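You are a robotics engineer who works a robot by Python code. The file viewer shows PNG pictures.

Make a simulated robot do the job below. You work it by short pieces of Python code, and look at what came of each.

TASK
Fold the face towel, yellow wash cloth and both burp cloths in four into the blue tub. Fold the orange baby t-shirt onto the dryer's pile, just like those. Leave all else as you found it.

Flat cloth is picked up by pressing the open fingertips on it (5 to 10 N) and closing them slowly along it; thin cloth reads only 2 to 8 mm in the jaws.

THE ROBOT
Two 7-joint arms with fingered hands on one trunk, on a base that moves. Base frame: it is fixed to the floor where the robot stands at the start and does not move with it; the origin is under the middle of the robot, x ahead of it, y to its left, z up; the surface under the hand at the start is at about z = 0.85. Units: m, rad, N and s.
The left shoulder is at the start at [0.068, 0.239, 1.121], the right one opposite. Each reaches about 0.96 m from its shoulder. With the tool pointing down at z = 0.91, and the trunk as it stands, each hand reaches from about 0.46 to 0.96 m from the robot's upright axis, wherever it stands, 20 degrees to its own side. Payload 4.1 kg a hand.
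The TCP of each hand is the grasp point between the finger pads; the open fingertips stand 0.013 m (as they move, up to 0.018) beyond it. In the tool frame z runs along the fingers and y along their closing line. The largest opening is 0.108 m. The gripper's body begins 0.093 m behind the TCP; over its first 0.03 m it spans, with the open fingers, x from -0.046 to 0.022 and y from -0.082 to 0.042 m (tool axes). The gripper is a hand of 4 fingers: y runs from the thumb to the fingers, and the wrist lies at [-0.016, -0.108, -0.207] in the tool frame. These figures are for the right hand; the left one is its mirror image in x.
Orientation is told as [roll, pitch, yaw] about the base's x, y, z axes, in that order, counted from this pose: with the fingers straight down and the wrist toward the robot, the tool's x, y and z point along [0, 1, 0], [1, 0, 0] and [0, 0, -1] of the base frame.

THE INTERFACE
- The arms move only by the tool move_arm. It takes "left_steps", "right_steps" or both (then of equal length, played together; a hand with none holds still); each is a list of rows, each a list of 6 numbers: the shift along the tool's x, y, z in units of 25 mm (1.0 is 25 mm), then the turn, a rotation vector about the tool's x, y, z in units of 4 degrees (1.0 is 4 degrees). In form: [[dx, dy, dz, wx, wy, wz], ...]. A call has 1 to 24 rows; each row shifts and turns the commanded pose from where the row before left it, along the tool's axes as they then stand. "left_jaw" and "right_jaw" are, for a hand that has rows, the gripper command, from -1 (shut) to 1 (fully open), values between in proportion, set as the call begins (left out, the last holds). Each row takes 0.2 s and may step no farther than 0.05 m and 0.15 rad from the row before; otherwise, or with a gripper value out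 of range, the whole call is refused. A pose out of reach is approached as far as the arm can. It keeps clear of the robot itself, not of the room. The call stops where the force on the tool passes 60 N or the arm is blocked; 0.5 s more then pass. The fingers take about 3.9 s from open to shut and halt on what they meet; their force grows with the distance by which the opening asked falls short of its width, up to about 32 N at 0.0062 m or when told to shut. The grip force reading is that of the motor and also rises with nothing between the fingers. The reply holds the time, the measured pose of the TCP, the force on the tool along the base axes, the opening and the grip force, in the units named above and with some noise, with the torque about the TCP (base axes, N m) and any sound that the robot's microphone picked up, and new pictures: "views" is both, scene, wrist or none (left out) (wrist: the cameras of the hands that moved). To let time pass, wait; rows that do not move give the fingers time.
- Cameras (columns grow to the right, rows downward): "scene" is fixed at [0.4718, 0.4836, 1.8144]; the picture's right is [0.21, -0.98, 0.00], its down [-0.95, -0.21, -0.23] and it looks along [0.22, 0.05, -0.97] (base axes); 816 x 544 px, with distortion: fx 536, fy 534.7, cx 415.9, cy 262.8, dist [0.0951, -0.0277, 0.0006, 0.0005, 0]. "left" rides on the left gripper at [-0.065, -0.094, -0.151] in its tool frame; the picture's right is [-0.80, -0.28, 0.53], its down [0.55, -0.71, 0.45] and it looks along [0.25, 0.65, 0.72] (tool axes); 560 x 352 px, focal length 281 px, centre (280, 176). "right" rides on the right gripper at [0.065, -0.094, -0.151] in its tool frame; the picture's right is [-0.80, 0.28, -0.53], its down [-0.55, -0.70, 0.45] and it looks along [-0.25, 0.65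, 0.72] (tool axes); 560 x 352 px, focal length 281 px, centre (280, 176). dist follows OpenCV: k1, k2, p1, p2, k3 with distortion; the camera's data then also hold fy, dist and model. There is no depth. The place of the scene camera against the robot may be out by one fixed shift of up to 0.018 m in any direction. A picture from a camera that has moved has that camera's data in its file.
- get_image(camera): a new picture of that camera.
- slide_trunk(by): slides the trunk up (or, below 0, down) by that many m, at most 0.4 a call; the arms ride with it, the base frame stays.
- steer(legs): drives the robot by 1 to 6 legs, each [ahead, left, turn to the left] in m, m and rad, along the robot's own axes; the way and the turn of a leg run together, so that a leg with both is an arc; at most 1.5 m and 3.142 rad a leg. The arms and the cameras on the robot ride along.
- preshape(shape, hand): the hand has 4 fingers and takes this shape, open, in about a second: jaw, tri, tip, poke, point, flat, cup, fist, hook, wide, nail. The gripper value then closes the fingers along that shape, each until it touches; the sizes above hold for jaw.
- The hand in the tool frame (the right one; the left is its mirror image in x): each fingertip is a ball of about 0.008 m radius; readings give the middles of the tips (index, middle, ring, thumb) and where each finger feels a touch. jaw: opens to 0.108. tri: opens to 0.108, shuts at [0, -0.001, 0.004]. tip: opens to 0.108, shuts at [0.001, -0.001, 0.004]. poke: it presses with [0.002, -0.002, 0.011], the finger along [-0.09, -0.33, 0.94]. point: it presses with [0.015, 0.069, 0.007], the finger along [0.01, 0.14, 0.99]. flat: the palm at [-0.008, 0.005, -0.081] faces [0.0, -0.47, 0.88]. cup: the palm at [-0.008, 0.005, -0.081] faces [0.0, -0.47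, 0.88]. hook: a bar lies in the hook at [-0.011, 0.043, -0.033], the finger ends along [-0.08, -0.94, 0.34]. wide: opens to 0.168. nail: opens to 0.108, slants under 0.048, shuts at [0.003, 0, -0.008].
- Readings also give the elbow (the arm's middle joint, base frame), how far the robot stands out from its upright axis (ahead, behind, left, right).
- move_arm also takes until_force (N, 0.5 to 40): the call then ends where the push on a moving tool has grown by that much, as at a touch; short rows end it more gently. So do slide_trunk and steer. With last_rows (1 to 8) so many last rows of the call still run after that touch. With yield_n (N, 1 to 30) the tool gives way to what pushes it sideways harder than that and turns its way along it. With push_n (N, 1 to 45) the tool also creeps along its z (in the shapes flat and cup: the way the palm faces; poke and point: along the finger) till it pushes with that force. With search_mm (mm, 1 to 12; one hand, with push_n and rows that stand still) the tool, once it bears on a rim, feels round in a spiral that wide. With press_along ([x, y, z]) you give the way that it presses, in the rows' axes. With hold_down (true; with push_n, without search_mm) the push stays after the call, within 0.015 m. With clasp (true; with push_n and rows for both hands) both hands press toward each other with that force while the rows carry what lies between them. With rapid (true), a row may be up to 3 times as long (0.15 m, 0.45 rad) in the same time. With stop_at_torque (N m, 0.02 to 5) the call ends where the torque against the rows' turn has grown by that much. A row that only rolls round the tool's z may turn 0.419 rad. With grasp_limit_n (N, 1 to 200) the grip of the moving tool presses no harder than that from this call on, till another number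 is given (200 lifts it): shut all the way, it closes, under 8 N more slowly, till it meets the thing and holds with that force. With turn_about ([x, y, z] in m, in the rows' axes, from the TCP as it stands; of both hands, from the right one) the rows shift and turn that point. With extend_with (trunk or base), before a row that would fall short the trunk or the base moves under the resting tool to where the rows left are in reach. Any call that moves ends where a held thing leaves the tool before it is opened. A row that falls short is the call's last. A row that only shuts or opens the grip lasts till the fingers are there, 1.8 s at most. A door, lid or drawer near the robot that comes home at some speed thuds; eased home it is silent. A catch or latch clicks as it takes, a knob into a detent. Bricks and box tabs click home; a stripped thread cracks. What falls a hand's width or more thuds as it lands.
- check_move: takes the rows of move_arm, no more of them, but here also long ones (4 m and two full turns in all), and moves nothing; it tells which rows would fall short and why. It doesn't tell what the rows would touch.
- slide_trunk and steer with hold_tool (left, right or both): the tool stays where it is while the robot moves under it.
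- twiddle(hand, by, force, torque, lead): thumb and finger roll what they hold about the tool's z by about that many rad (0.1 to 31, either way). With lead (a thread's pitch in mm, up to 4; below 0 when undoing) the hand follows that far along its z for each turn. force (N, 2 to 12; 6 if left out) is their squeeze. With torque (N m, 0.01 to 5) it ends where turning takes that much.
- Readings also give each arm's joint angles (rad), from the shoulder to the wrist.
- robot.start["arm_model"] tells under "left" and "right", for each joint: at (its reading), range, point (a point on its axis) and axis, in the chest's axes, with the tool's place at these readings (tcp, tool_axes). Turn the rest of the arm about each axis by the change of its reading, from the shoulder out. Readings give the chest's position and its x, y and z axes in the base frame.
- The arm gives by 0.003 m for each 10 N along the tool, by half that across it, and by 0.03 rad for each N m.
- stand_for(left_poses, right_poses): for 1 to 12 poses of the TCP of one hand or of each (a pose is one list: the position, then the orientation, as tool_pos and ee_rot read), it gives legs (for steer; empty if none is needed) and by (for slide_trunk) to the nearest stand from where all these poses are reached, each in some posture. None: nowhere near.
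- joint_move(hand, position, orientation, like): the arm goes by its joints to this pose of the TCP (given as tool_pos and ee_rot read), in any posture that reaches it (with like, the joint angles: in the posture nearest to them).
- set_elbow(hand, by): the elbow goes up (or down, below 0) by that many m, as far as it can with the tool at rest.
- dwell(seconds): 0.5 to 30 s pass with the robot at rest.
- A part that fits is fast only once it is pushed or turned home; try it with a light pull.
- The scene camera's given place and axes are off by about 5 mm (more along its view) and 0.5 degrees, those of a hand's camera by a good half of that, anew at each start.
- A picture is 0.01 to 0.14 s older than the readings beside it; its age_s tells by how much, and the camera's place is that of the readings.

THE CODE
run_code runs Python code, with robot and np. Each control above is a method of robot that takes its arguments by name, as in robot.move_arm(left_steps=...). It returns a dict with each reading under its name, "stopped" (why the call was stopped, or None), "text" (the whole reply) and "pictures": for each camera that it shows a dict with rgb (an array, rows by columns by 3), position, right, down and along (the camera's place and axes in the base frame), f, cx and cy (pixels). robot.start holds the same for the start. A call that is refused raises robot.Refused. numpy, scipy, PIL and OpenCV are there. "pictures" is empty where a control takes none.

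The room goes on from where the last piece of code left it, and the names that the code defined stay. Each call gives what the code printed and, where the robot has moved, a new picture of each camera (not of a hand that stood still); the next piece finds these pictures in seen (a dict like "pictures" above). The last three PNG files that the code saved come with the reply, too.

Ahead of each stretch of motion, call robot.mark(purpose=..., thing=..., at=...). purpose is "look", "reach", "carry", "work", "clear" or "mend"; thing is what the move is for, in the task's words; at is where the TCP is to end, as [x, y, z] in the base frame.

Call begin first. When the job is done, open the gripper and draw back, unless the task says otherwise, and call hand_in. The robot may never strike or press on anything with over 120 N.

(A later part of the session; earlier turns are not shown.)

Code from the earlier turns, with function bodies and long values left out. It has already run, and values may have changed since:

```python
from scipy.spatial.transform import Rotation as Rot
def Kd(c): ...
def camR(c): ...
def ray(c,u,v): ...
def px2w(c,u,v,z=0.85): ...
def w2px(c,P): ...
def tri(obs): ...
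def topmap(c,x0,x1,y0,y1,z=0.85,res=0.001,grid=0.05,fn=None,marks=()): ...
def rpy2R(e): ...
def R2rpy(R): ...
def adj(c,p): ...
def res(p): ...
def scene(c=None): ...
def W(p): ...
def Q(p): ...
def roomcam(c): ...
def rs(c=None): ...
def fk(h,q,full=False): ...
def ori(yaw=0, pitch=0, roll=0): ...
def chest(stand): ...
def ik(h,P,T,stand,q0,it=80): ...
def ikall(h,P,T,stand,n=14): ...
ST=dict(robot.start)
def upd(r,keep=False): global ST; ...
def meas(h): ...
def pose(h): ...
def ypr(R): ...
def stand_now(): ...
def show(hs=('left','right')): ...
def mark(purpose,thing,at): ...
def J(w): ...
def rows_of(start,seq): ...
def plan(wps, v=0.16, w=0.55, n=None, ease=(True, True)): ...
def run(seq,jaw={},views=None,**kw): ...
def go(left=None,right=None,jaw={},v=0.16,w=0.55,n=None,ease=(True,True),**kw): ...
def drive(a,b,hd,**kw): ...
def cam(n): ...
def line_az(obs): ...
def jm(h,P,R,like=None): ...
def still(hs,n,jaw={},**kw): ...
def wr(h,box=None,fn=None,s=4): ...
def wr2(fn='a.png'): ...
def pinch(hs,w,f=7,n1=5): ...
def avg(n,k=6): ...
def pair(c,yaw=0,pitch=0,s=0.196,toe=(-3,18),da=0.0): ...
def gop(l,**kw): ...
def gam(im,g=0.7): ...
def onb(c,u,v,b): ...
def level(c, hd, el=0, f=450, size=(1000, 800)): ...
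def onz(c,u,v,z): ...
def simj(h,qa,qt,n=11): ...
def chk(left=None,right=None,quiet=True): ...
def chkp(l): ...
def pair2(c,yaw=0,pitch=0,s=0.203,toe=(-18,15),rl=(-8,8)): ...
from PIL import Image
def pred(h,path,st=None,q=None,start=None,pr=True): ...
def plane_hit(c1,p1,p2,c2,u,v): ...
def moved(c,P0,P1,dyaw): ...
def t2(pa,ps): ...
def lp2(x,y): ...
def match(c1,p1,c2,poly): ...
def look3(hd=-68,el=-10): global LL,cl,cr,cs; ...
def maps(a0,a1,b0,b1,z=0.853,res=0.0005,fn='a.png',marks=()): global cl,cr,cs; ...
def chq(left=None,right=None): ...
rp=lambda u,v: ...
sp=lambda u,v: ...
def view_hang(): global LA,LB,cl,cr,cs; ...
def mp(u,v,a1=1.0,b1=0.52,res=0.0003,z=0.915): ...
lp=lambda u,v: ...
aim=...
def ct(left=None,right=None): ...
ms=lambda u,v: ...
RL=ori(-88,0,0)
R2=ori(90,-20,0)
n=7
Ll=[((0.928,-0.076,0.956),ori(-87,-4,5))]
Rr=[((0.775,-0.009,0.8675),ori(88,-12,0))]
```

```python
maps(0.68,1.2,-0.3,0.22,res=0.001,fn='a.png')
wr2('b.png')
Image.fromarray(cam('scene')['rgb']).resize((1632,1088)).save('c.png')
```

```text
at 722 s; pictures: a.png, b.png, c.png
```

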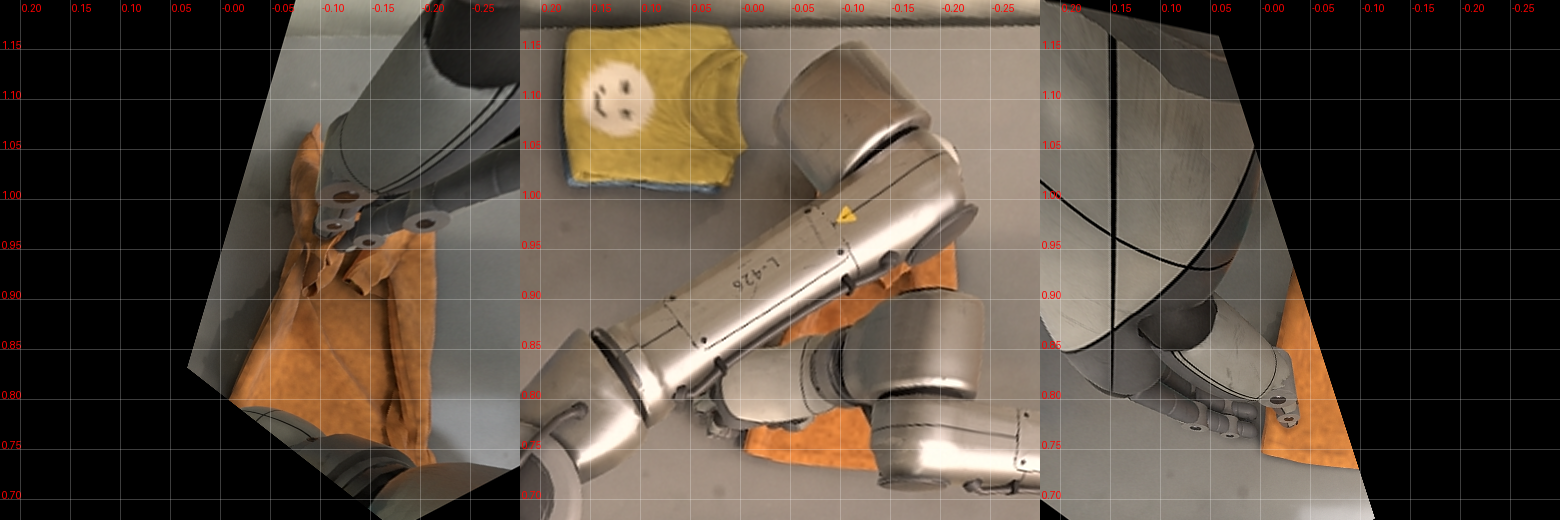

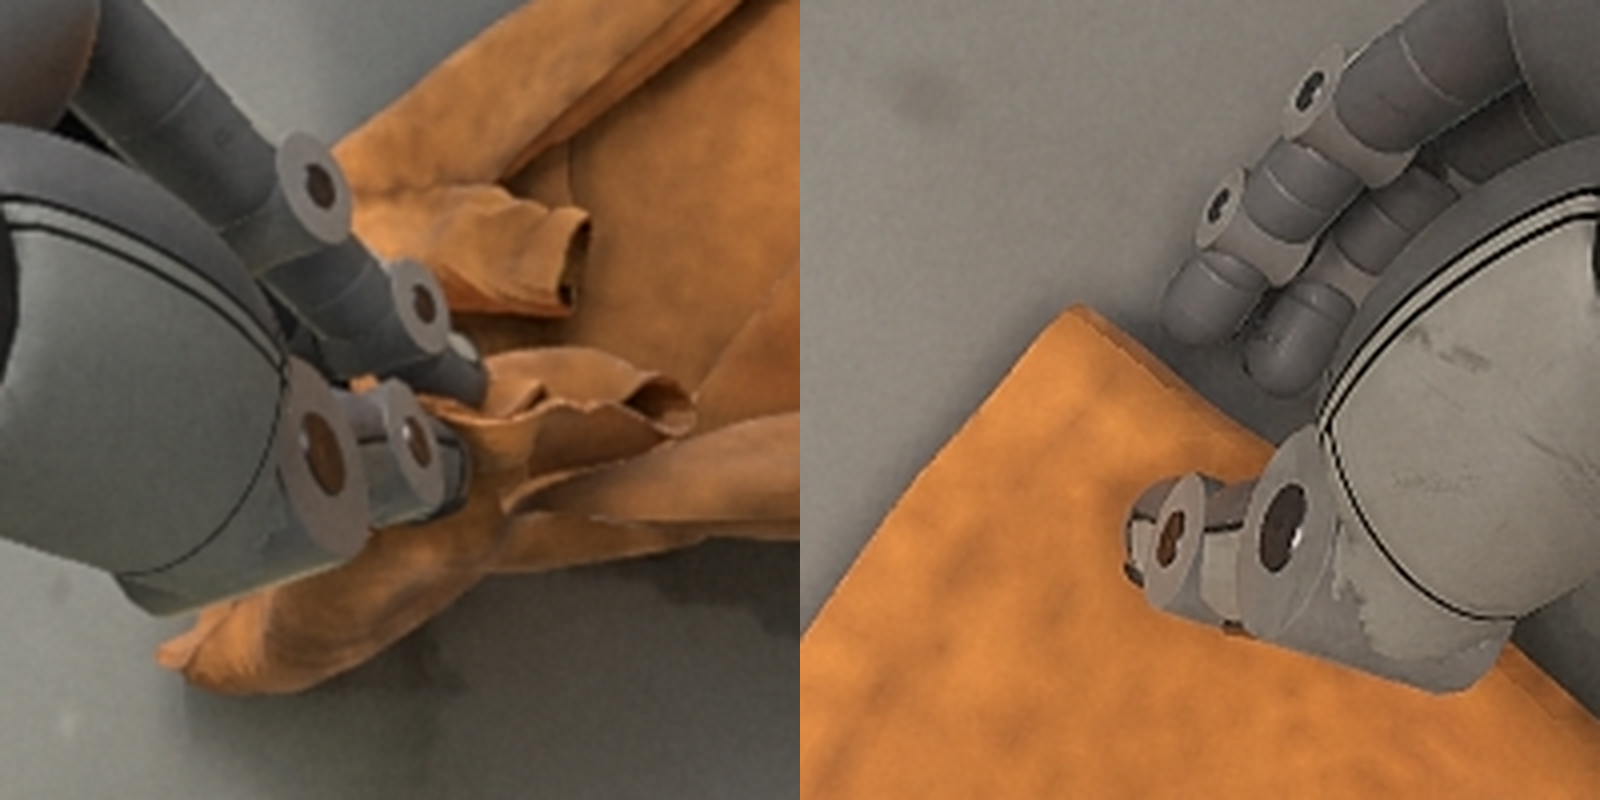

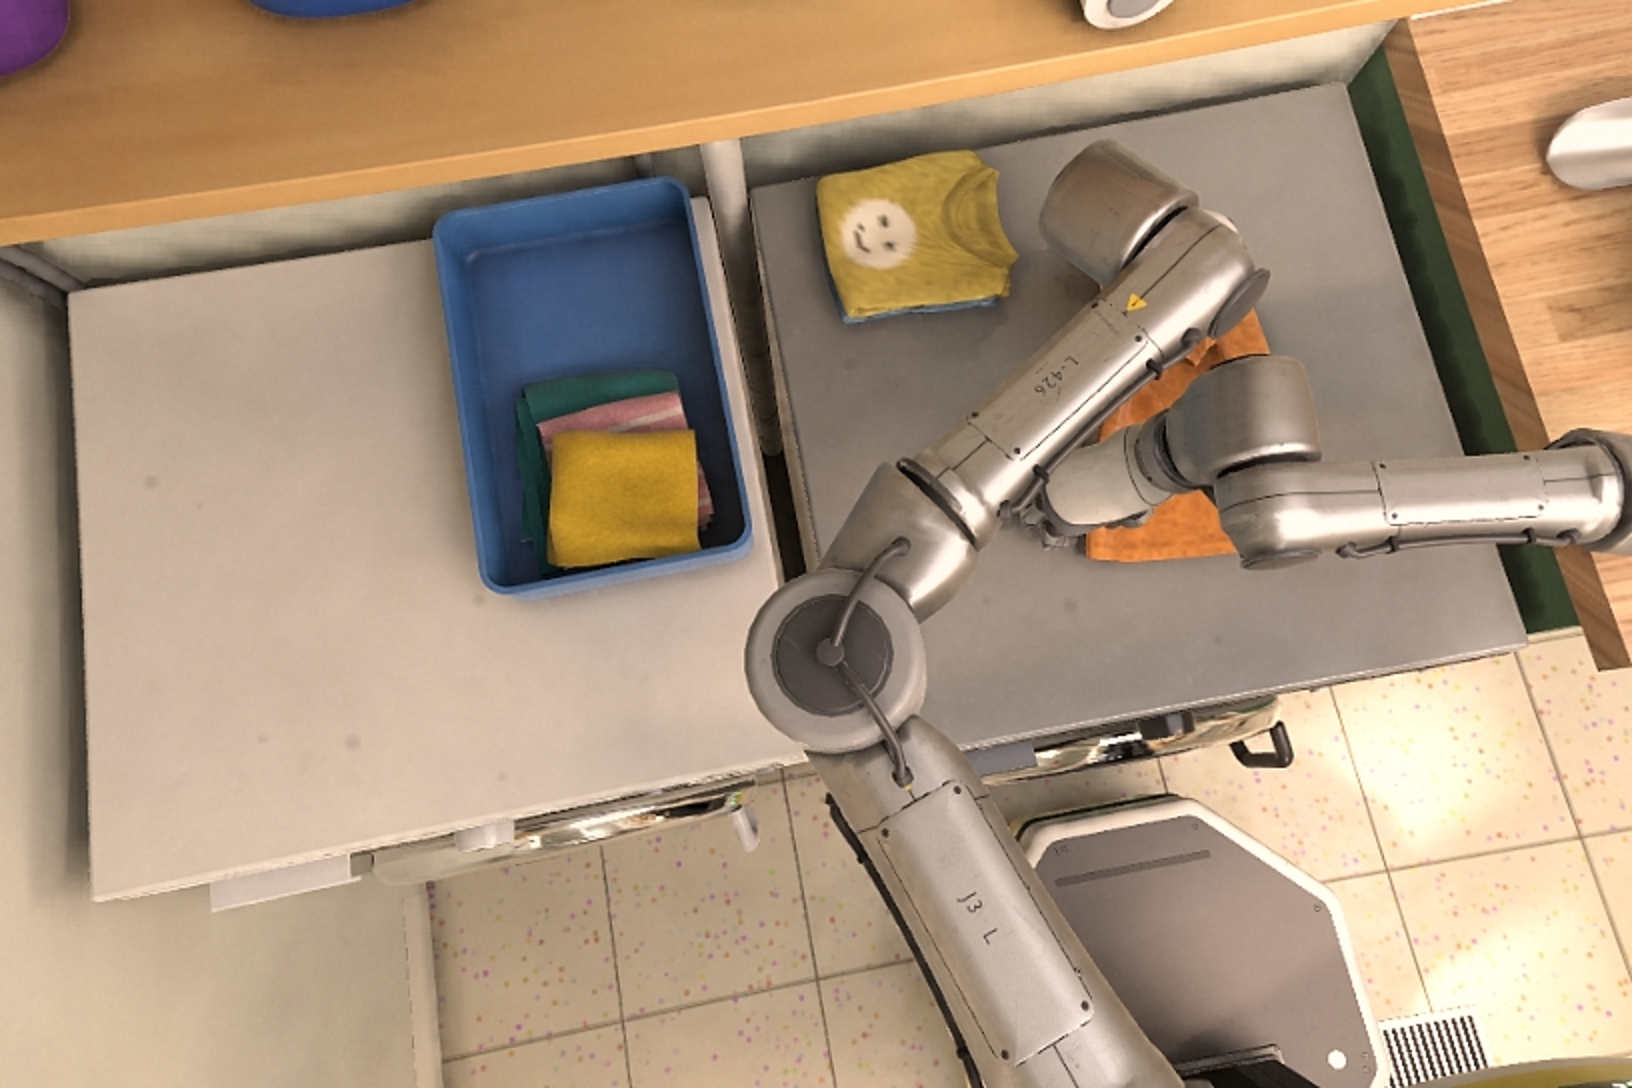

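```python
print(ST['right_fingertips'])
mark('reach','orange baby t-shirt',(0.7756,-0.018,0.864))
r=upd(robot.move_arm(right_steps=[[0,0,0,0,0,0]]*3,push_n=4));show(['right'])
r=upd(robot.move_arm(right_steps=[[0,-0.010/0.025/6,0,0,0,0]]*6,right_jaw=-1,push_n=4));show(['right']);print(ST['right_fingertips'])
wr2('b.png')
```

```text
[[0.0082, 0.0191, 0.0042], [-0.0102, 0.019, 0.0038], [-0.0284, 0.0205, 0.0], [-0.0014, -0.0202, 0.0032]]
t 722.9 stop None stand [ 0.212 -0.121  0.233  1.202]
  right [ 0.7759 -0.009   0.8661] [ 88.  -11.9   0. ] w 0.023 g 0.1 F [0.  0.5 3.5] elb [ 0.66 -0.39  1.07] q [ 1.15  0.34 -1.15  1.68  1.22 -1.24 -0.08]
t 724.6 stop None stand [ 0.212 -0.121  0.347  1.202]
  right [ 0.7749 -0.02    0.8644] [ 88. -12.   0.] w 0.0 g 31.2 F [-2.3  1.   4. ] elb [ 0.65 -0.4   1.07] q [ 1.13  0.37 -1.15  1.7   1.22 -1.24 -0.08]
[[0.0096, 0.0054, 0.0044], [-0.009, 0.0043, 0.0062], [-0.0277, 0.0006, 0.0003], [0.0008, -0.0081, 0.0049]]
at 725 s; pictures: scene, right, b.png
```

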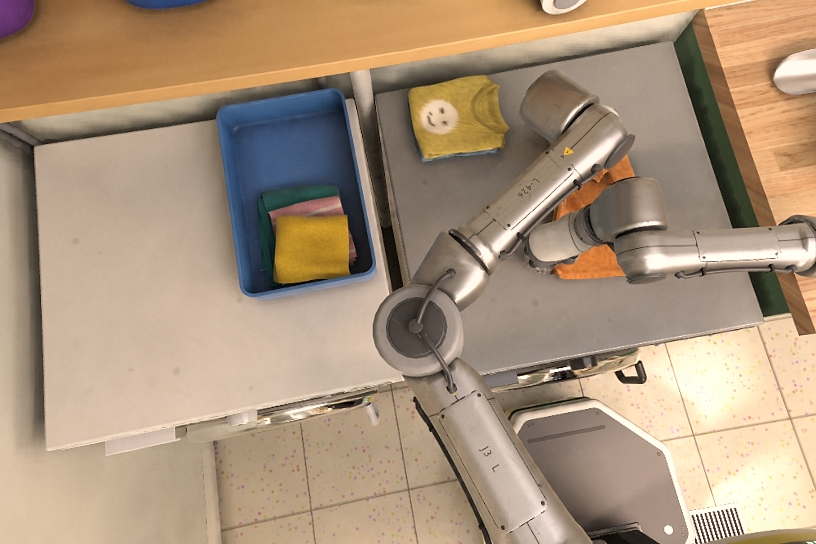

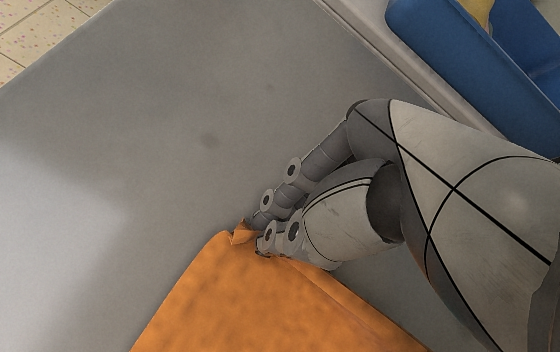

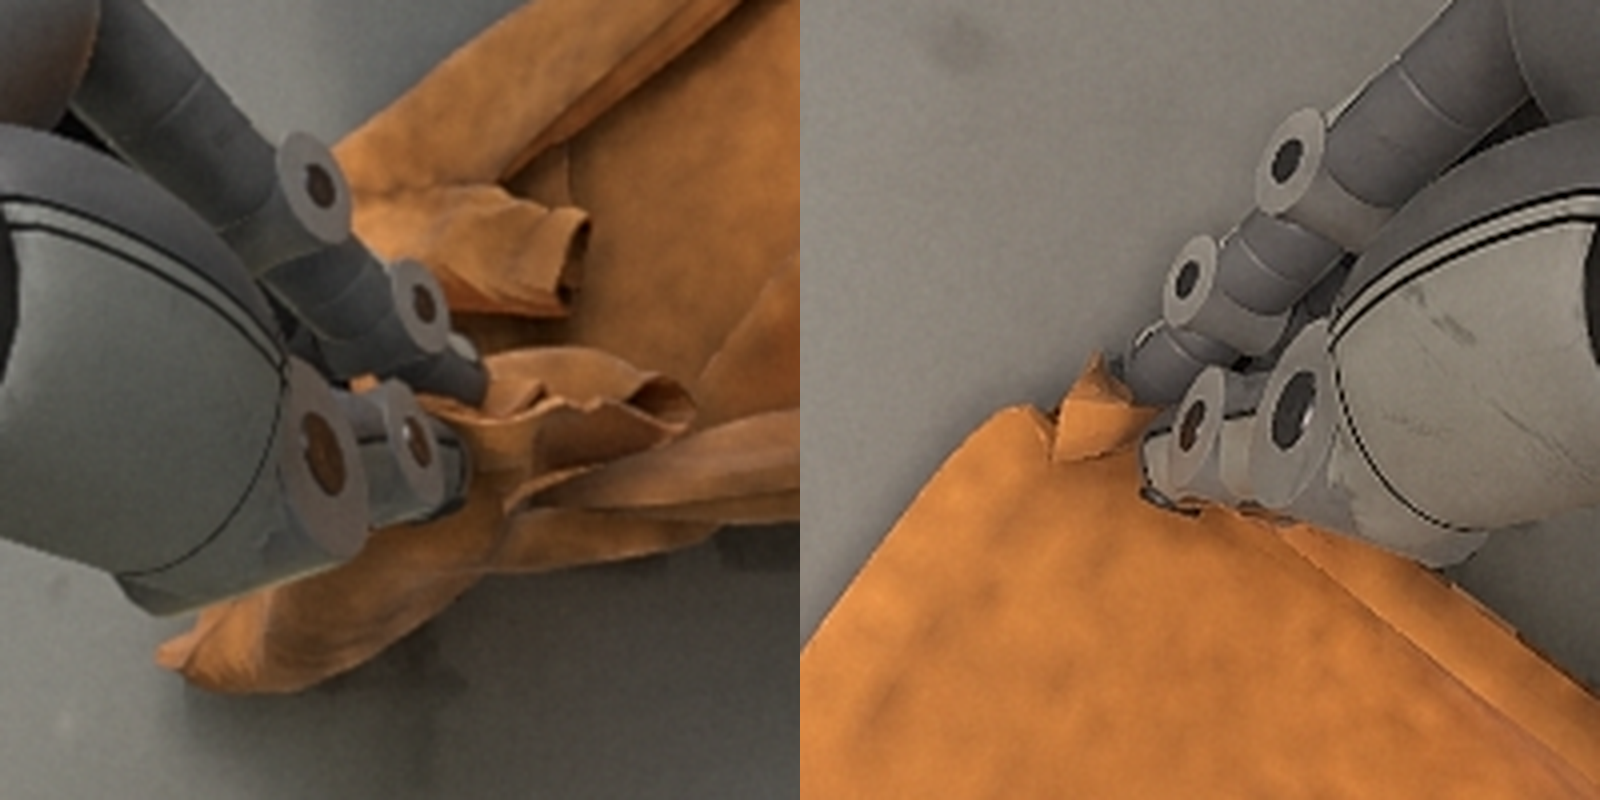

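```python
L=[((0.927,-0.098,0.947),ori(-86,-8,6)),((0.927,-0.125,0.928),ori(-86,-14,8)),((0.928,-0.148,0.903),ori(-85,-20,10))]
Rr=[((0.772,-0.036,0.882),ori(88,-2,0)),((0.767,-0.060,0.894),ori(88,14,0)),((0.764,-0.084,0.884),ori(88,30,0))]
if chk(left=L,right=Rr):
    mark('work','orange baby t-shirt',(0.764,-0.084,0.884))
    go(left=L,right=Rr,v=0.06,w=0.4);show(['left','right'])
    maps(0.68,1.2,-0.3,0.1,res=0.0008,fn='a.png');wr2('b.png')
```

```text
t 728.5 stop None stand [ 0.212 -0.121  0.233  1.202]
  left [ 0.9277 -0.1471  0.9024] [-85.1 -20.2   9.7] w 0.0 g 32.1 F [1.1 2.3 0.7] elb [0.68 0.14 1.18] q [ 1.42  0.43 -1.36  1.32  1.45 -1.12 -0.39]
  right [ 0.764  -0.0841  0.8829] [87.9 29.8  0. ] w 0.0 g 32.2 F [ 0.8 -0.2  0.4] elb [ 0.55 -0.54  0.98] q [ 0.7   0.64 -0.81  1.92  1.55 -0.77 -0.61]
at 728 s; pictures: scene, right, left, a.png, b.png
```

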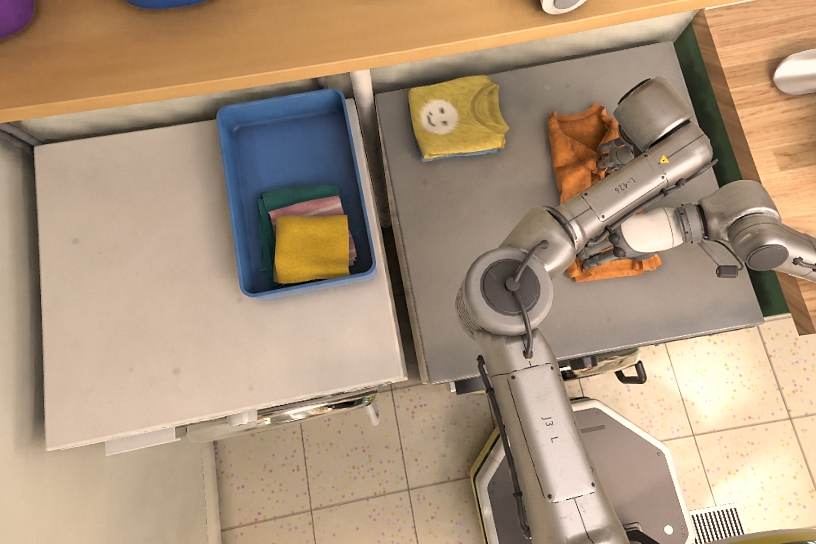

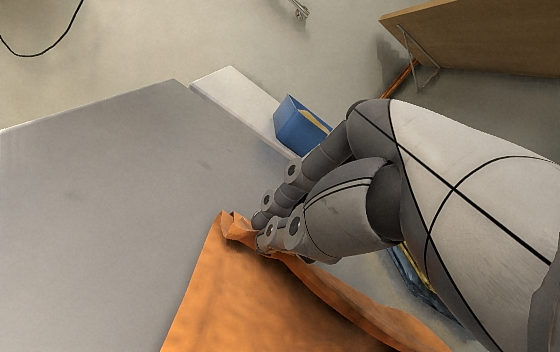

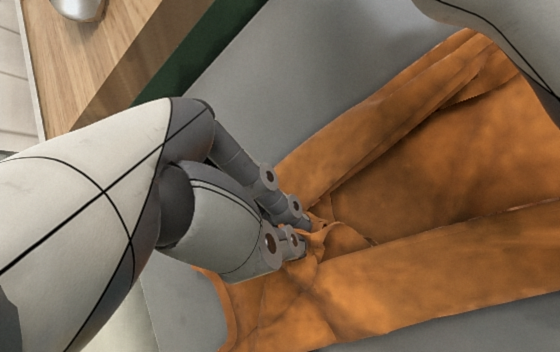

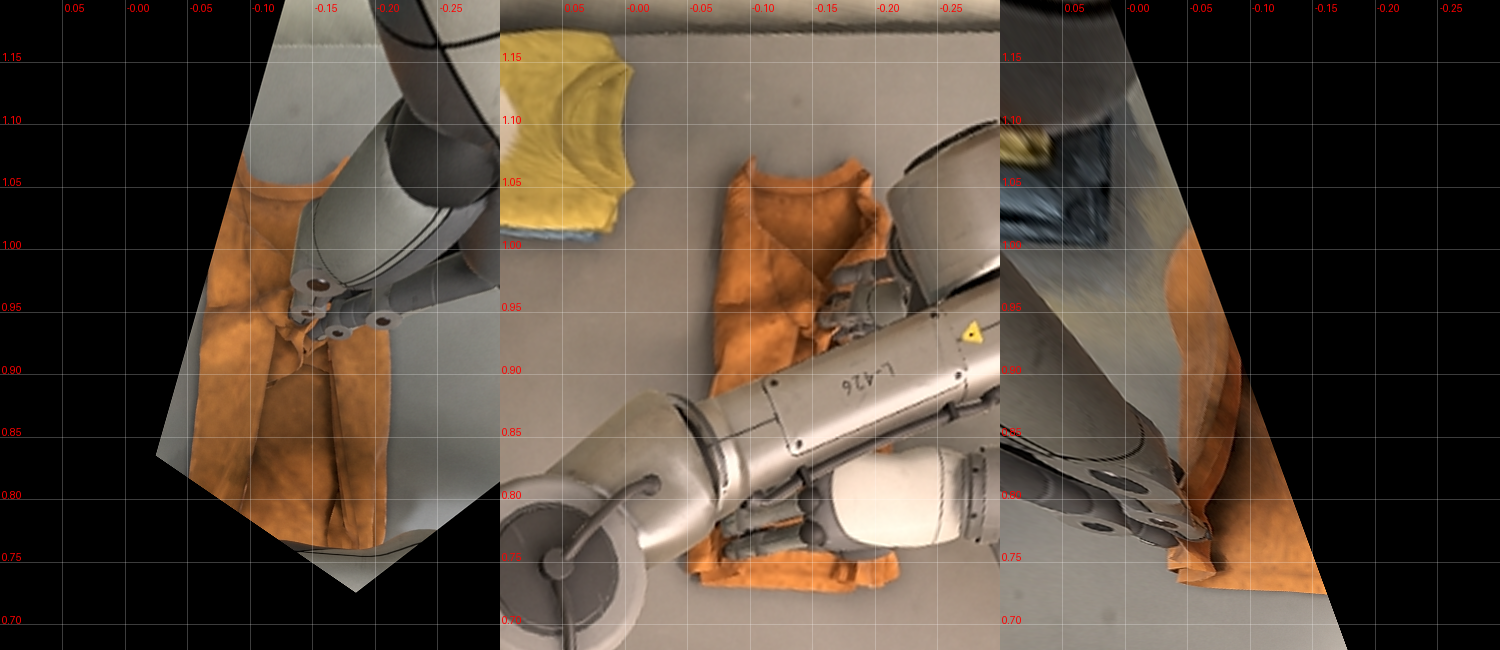

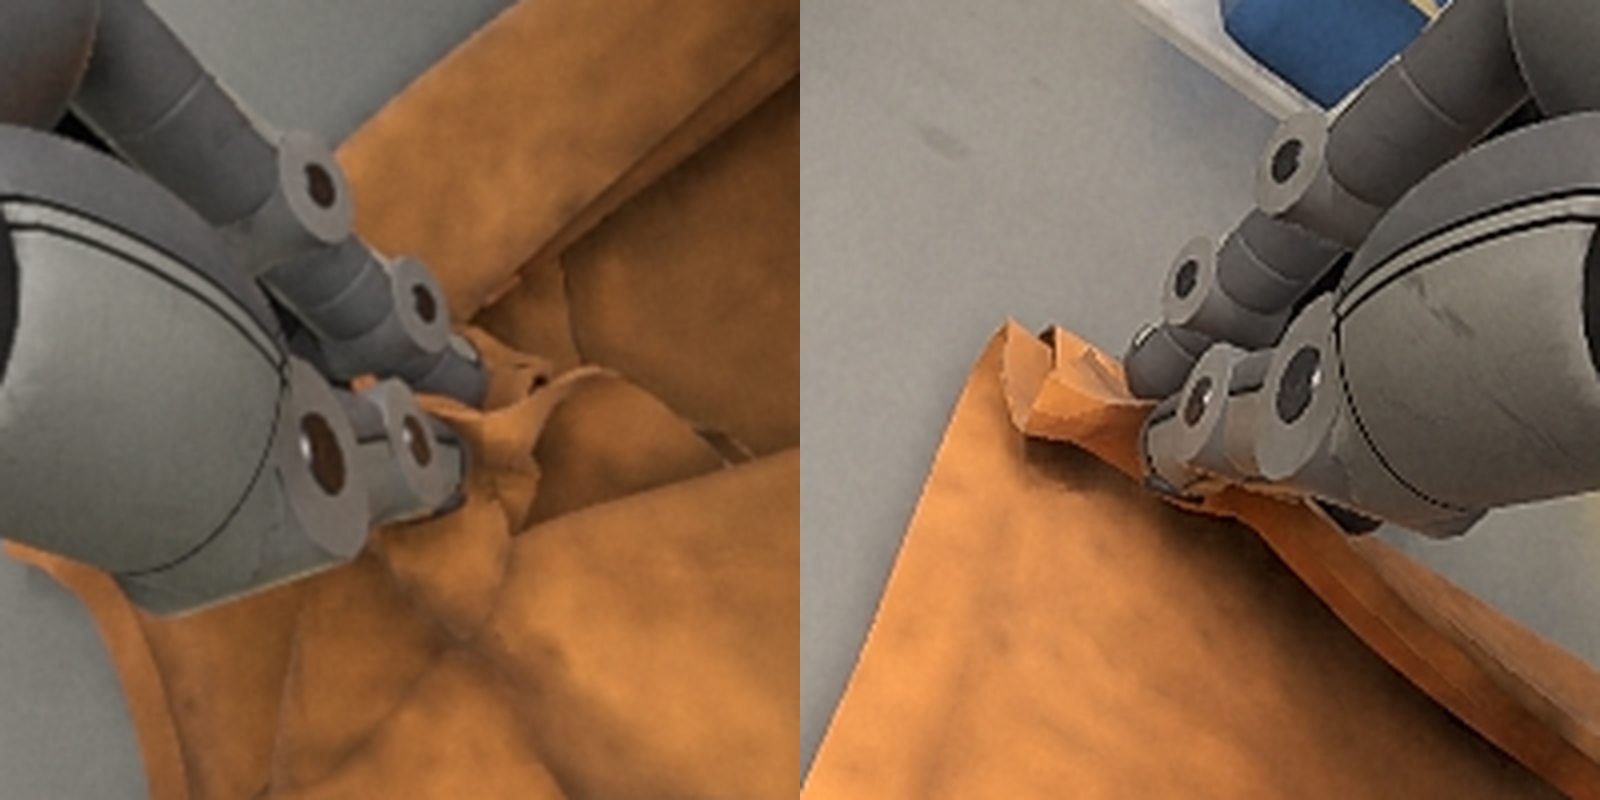

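```python
L=[((0.928,-0.153,0.892),ori(-85,-20,10))]
Rr=[((0.762,-0.110,0.877),ori(88,34,0))]
if chk(left=L,right=Rr):
    mark('work','orange baby t-shirt',(0.762,-0.110,0.877))
    go(left=L,right=Rr,v=0.05,w=0.4);show(['left','right'])
    maps(0.68,1.1,-0.26,0.0,res=0.0005,fn='a.png');wr2('b.png')
```

```text
t 729.8 stop None stand [ 0.212 -0.121  0.347  1.202]
  left [ 0.9282 -0.1534  0.8923] [-84.9 -20.1  10.1] w 0.0 g 32.0 F [1.  2.7 0.5] elb [0.68 0.14 1.17] q [ 1.41  0.41 -1.36  1.31  1.44 -1.1  -0.39]
  right [ 0.762  -0.1103  0.8767] [88.4 34.3 -0.2] w 0.0 g 32.1 F [-1.3 -0.2  0.5] elb [ 0.53 -0.56  0.97] q [ 0.62  0.67 -0.74  1.91  1.71 -0.78 -0.8 ]
at 730 s; pictures: scene, right, left, a.png, b.png
```

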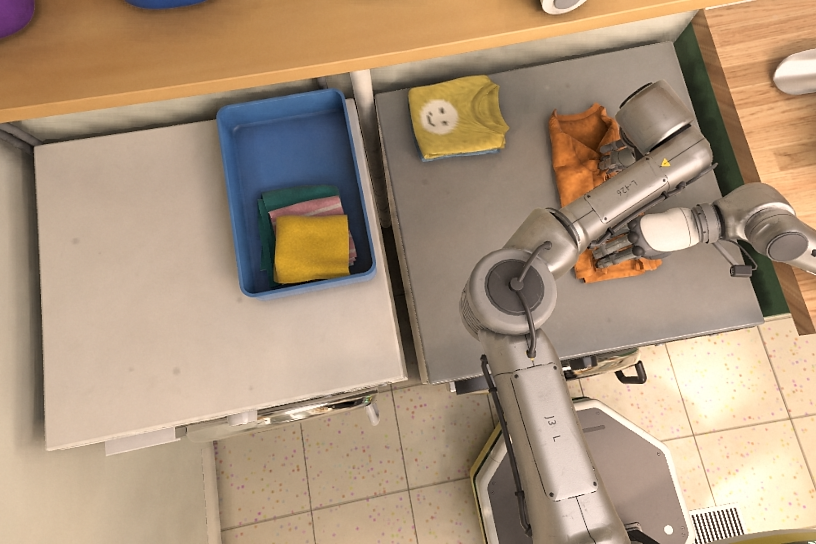

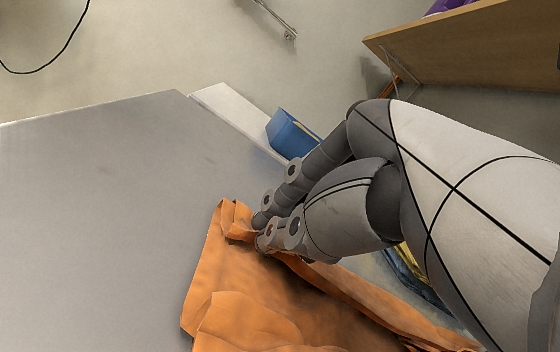

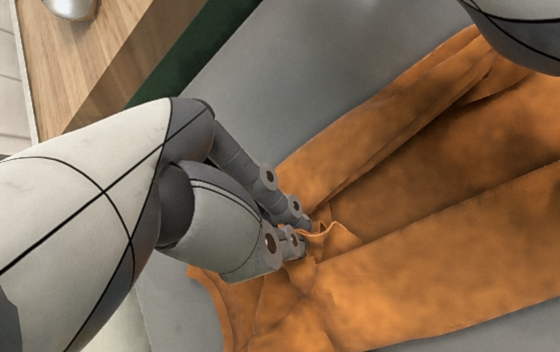

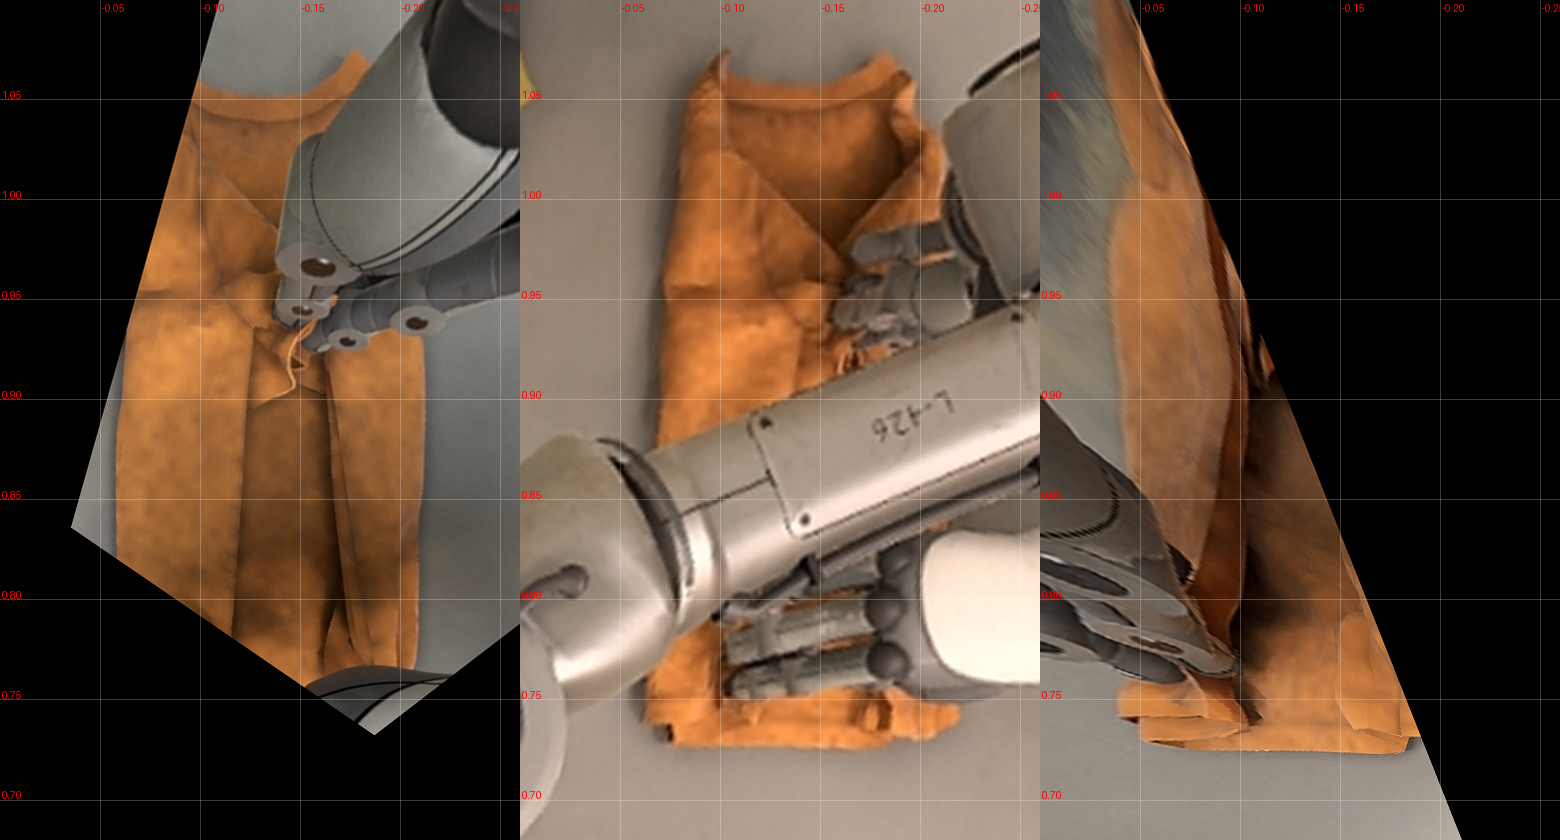

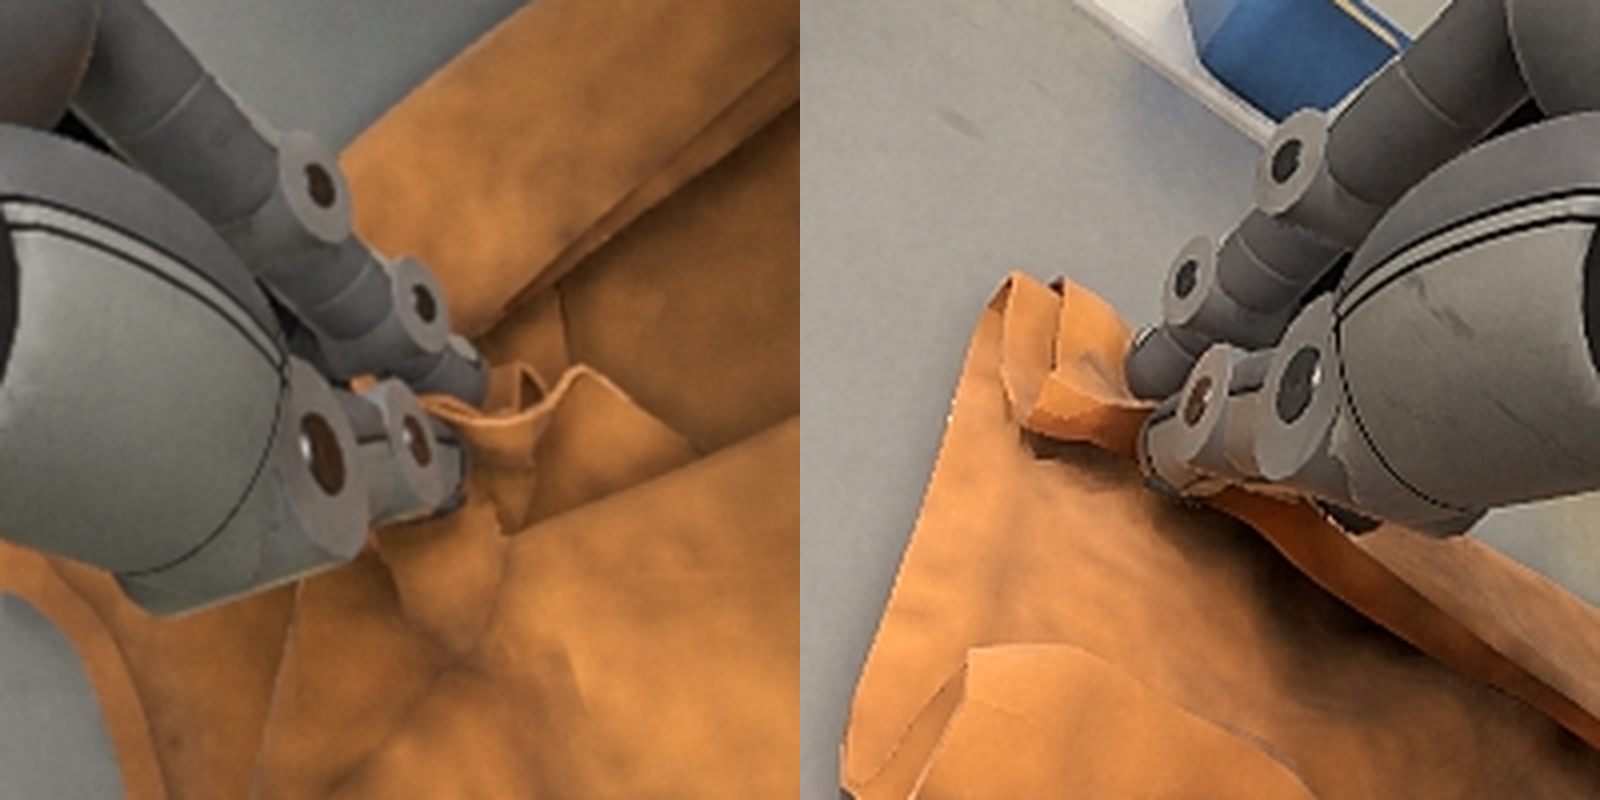

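```python
L=[((0.928,-0.157,0.894),ori(-85,-20,10)),((0.928,-0.168,0.901),ori(-85,-20,10)),((0.930,-0.180,0.925),ori(-82,-18,8))]
Rr=[((0.762,-0.113,0.881),ori(88,34,0)),((0.762,-0.130,0.883),ori(88,32,0)),((0.762,-0.150,0.900),ori(86,30,0))]
if chk(left=L,right=Rr):
    mark('clear','orange baby t-shirt',(0.762,-0.150,0.900))
    go(left=L,right=Rr,jaw={'left':0.026,'right':0.024},n=13);show(['left','right'])
    maps(0.68,1.1,-0.26,0.0,res=0.0005,fn='a.png');wr2('b.png')
```

```text
t 732.8 stop None stand [ 0.212 -0.121  0.233  1.202]
  left [ 0.9302 -0.1799  0.9249] [-82.5 -18.    8. ] w 0.0265 g 0.1 F [ 0.8  2.1 -1.3] elb [0.68 0.12 1.18] q [ 1.45  0.37 -1.31  1.25  1.48 -1.14 -0.35]
  right [ 0.7624 -0.1501  0.899 ] [85.8 30.1  0.1] w 0.0261 g 0.0 F [-1.  -1.2 -0.7] elb [ 0.52 -0.59  1.  ] q [ 0.63  0.78 -0.72  2.    1.66 -0.79 -0.66]
at 733 s; pictures: scene, right, left, a.png, b.png
```

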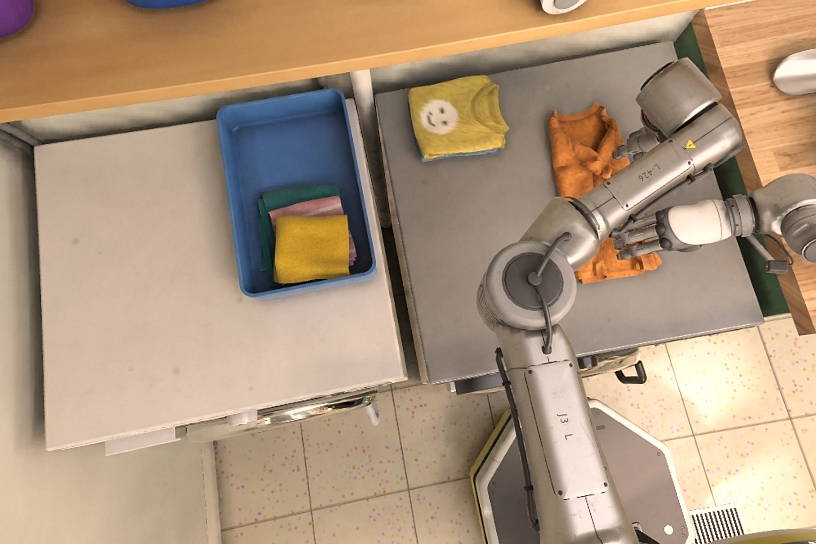

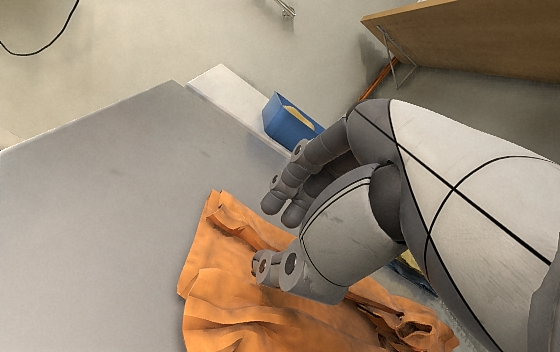

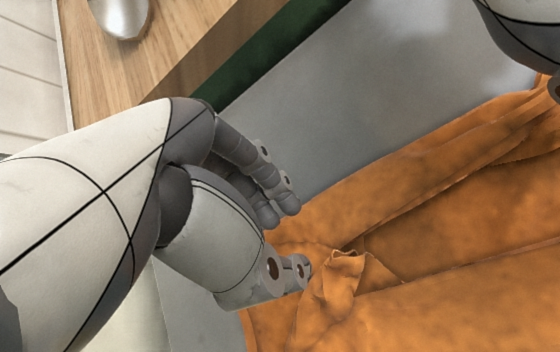

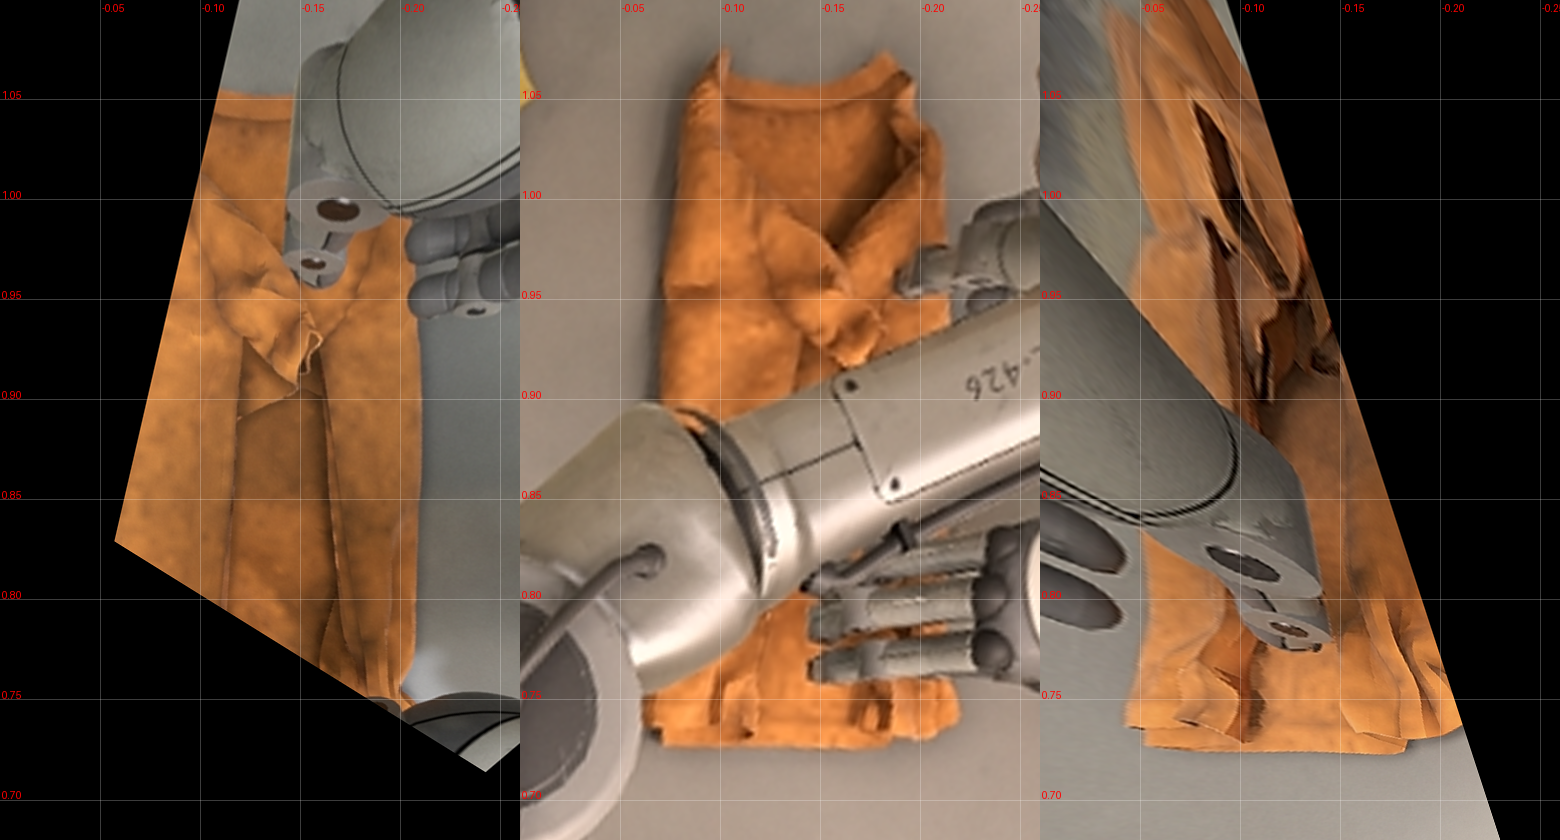

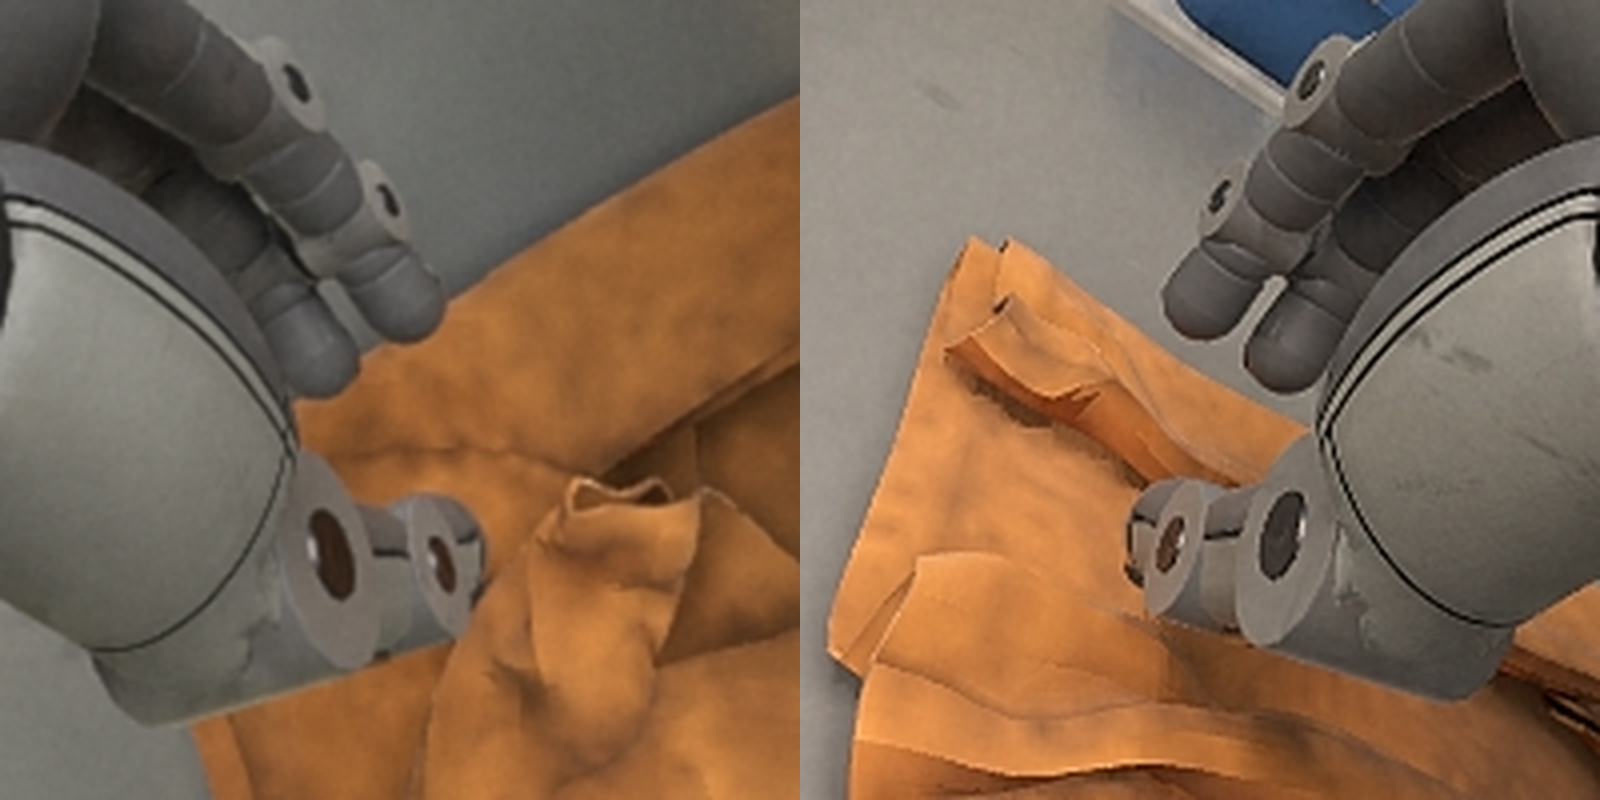

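```python
def pr(a,z,pitch,toe=22,rl=8,bl=-0.093,br=-0.192):
    G=Rot.from_euler('Y',-pitch,degrees=True).as_matrix()
    return ((a,bl,z),G@ori(-toe,0,-rl)),((a,br,z),G@ori(toe,0,rl))
pre=[(((0.96,-0.13,0.945),ori(-58,-10,0)),((0.86,-0.22,0.945),ori(58,16,4))),pr(1.045,0.915,-4)]
for toe in (18,22,28,35):
  for rl in (8,13):
    path=[pre[0],pr(1.045,0.915,-4,toe,rl),pr(1.05,0.866,-6,toe,rl),pr(0.98,0.93,0,toe,rl),pr(0.88,0.95,10,toe,rl),pr(0.79,0.92,22,toe,rl),pr(0.745,0.885,30,toe,rl),pr(0.70,0.9,30,toe,rl)]
    print(toe,rl,chq(left=[p[0] for p in path],right=[p[1] for p in path]))
print(ct(left=[p[0] for p in path],right=[p[1] for p in path]))
```

```text
18 8 True
18 13 True
22 8 True
22 13 True
28 8 True
28 13 True
35 8 True
35 13 False
left hand would fall short: row 3 (row 3: the arm is stretched; short by 0.012 m and 0.0 rad; another posture of the arm reaches the last pose; with extend_with the robot looks for a place from which the rows are in reach)
right hand would fall short: row 3 (row 3: the arm is stretched; short by 0.008 m and 0.0 rad; another posture of the arm reaches the last pose; with extend_with the robot looks for a place from which the rows are in reach)
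left fingertips at the last pose, as now bent (base frame): [[0.699, 0.17, 0.904], [0.703, 0.188, 0.905], [0.706, 0.205, 0.91], [0.664, 0.19, 0.888]]
right fingertips at the last pose, as now bent (base frame): [[0.722, 0.116, 0.904], [0.738, 0.107, 0.906], [0.753, 0.096, 0.91], [0.712, 0.078, 0.89]]
at 733 s; pictures: scene
```

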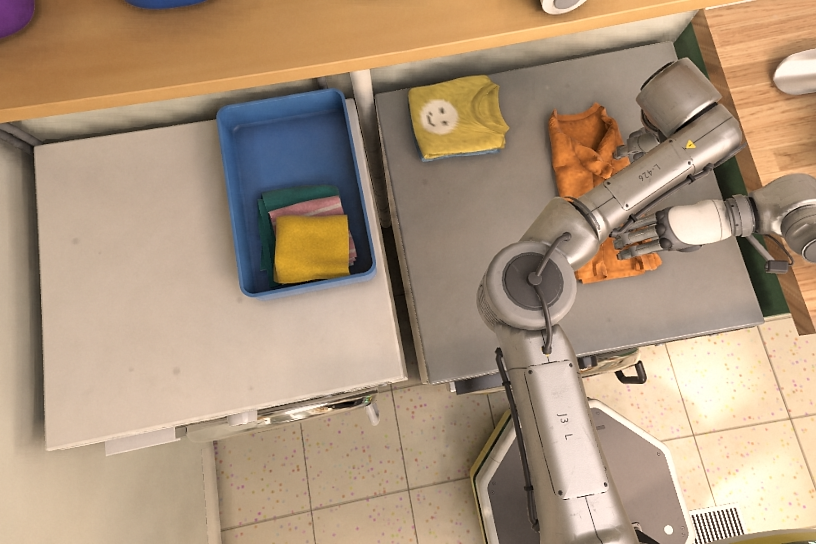

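```python
path=[(((0.96,-0.125,0.945),ori(-55,-10,0)),((0.86,-0.225,0.945),ori(56,16,4))),pr(1.035,0.915,-3,20,8,-0.085,-0.20)]
if chkp(path):
    mark('reach','orange baby t-shirt',(1.035,-0.085,0.915))
    gop(path,jaw={'left':0.028,'right':0.028},v=0.14,w=0.6);show(['left','right'])
    maps(0.68,1.12,-0.27,-0.01,res=0.0005,fn='a.png');wr2('b.png')
```

```text
t 736.4 stop None stand [ 0.212 -0.121  0.347  1.202]
  left [ 1.0342 -0.0841  0.9149] [-19.7  -2.7  -9.1] w 0.0281 g 0.0 F [0.3 0.8 1.1] elb [0.67 0.19 1.15] q [ 1.31  0.52 -1.25  1.18  1.17 -0.89  0.7 ]
  right [ 1.0346 -0.1994  0.9163] [20.  -2.9  8.9] w 0.0296 g 0.1 F [-0.5  1.  -0.8] elb [ 0.65 -0.44  1.09] q [ 1.13  0.48 -0.87  1.18  0.98 -1.1   0.51]
at 736 s; pictures: scene, right, left, a.png, b.png
```

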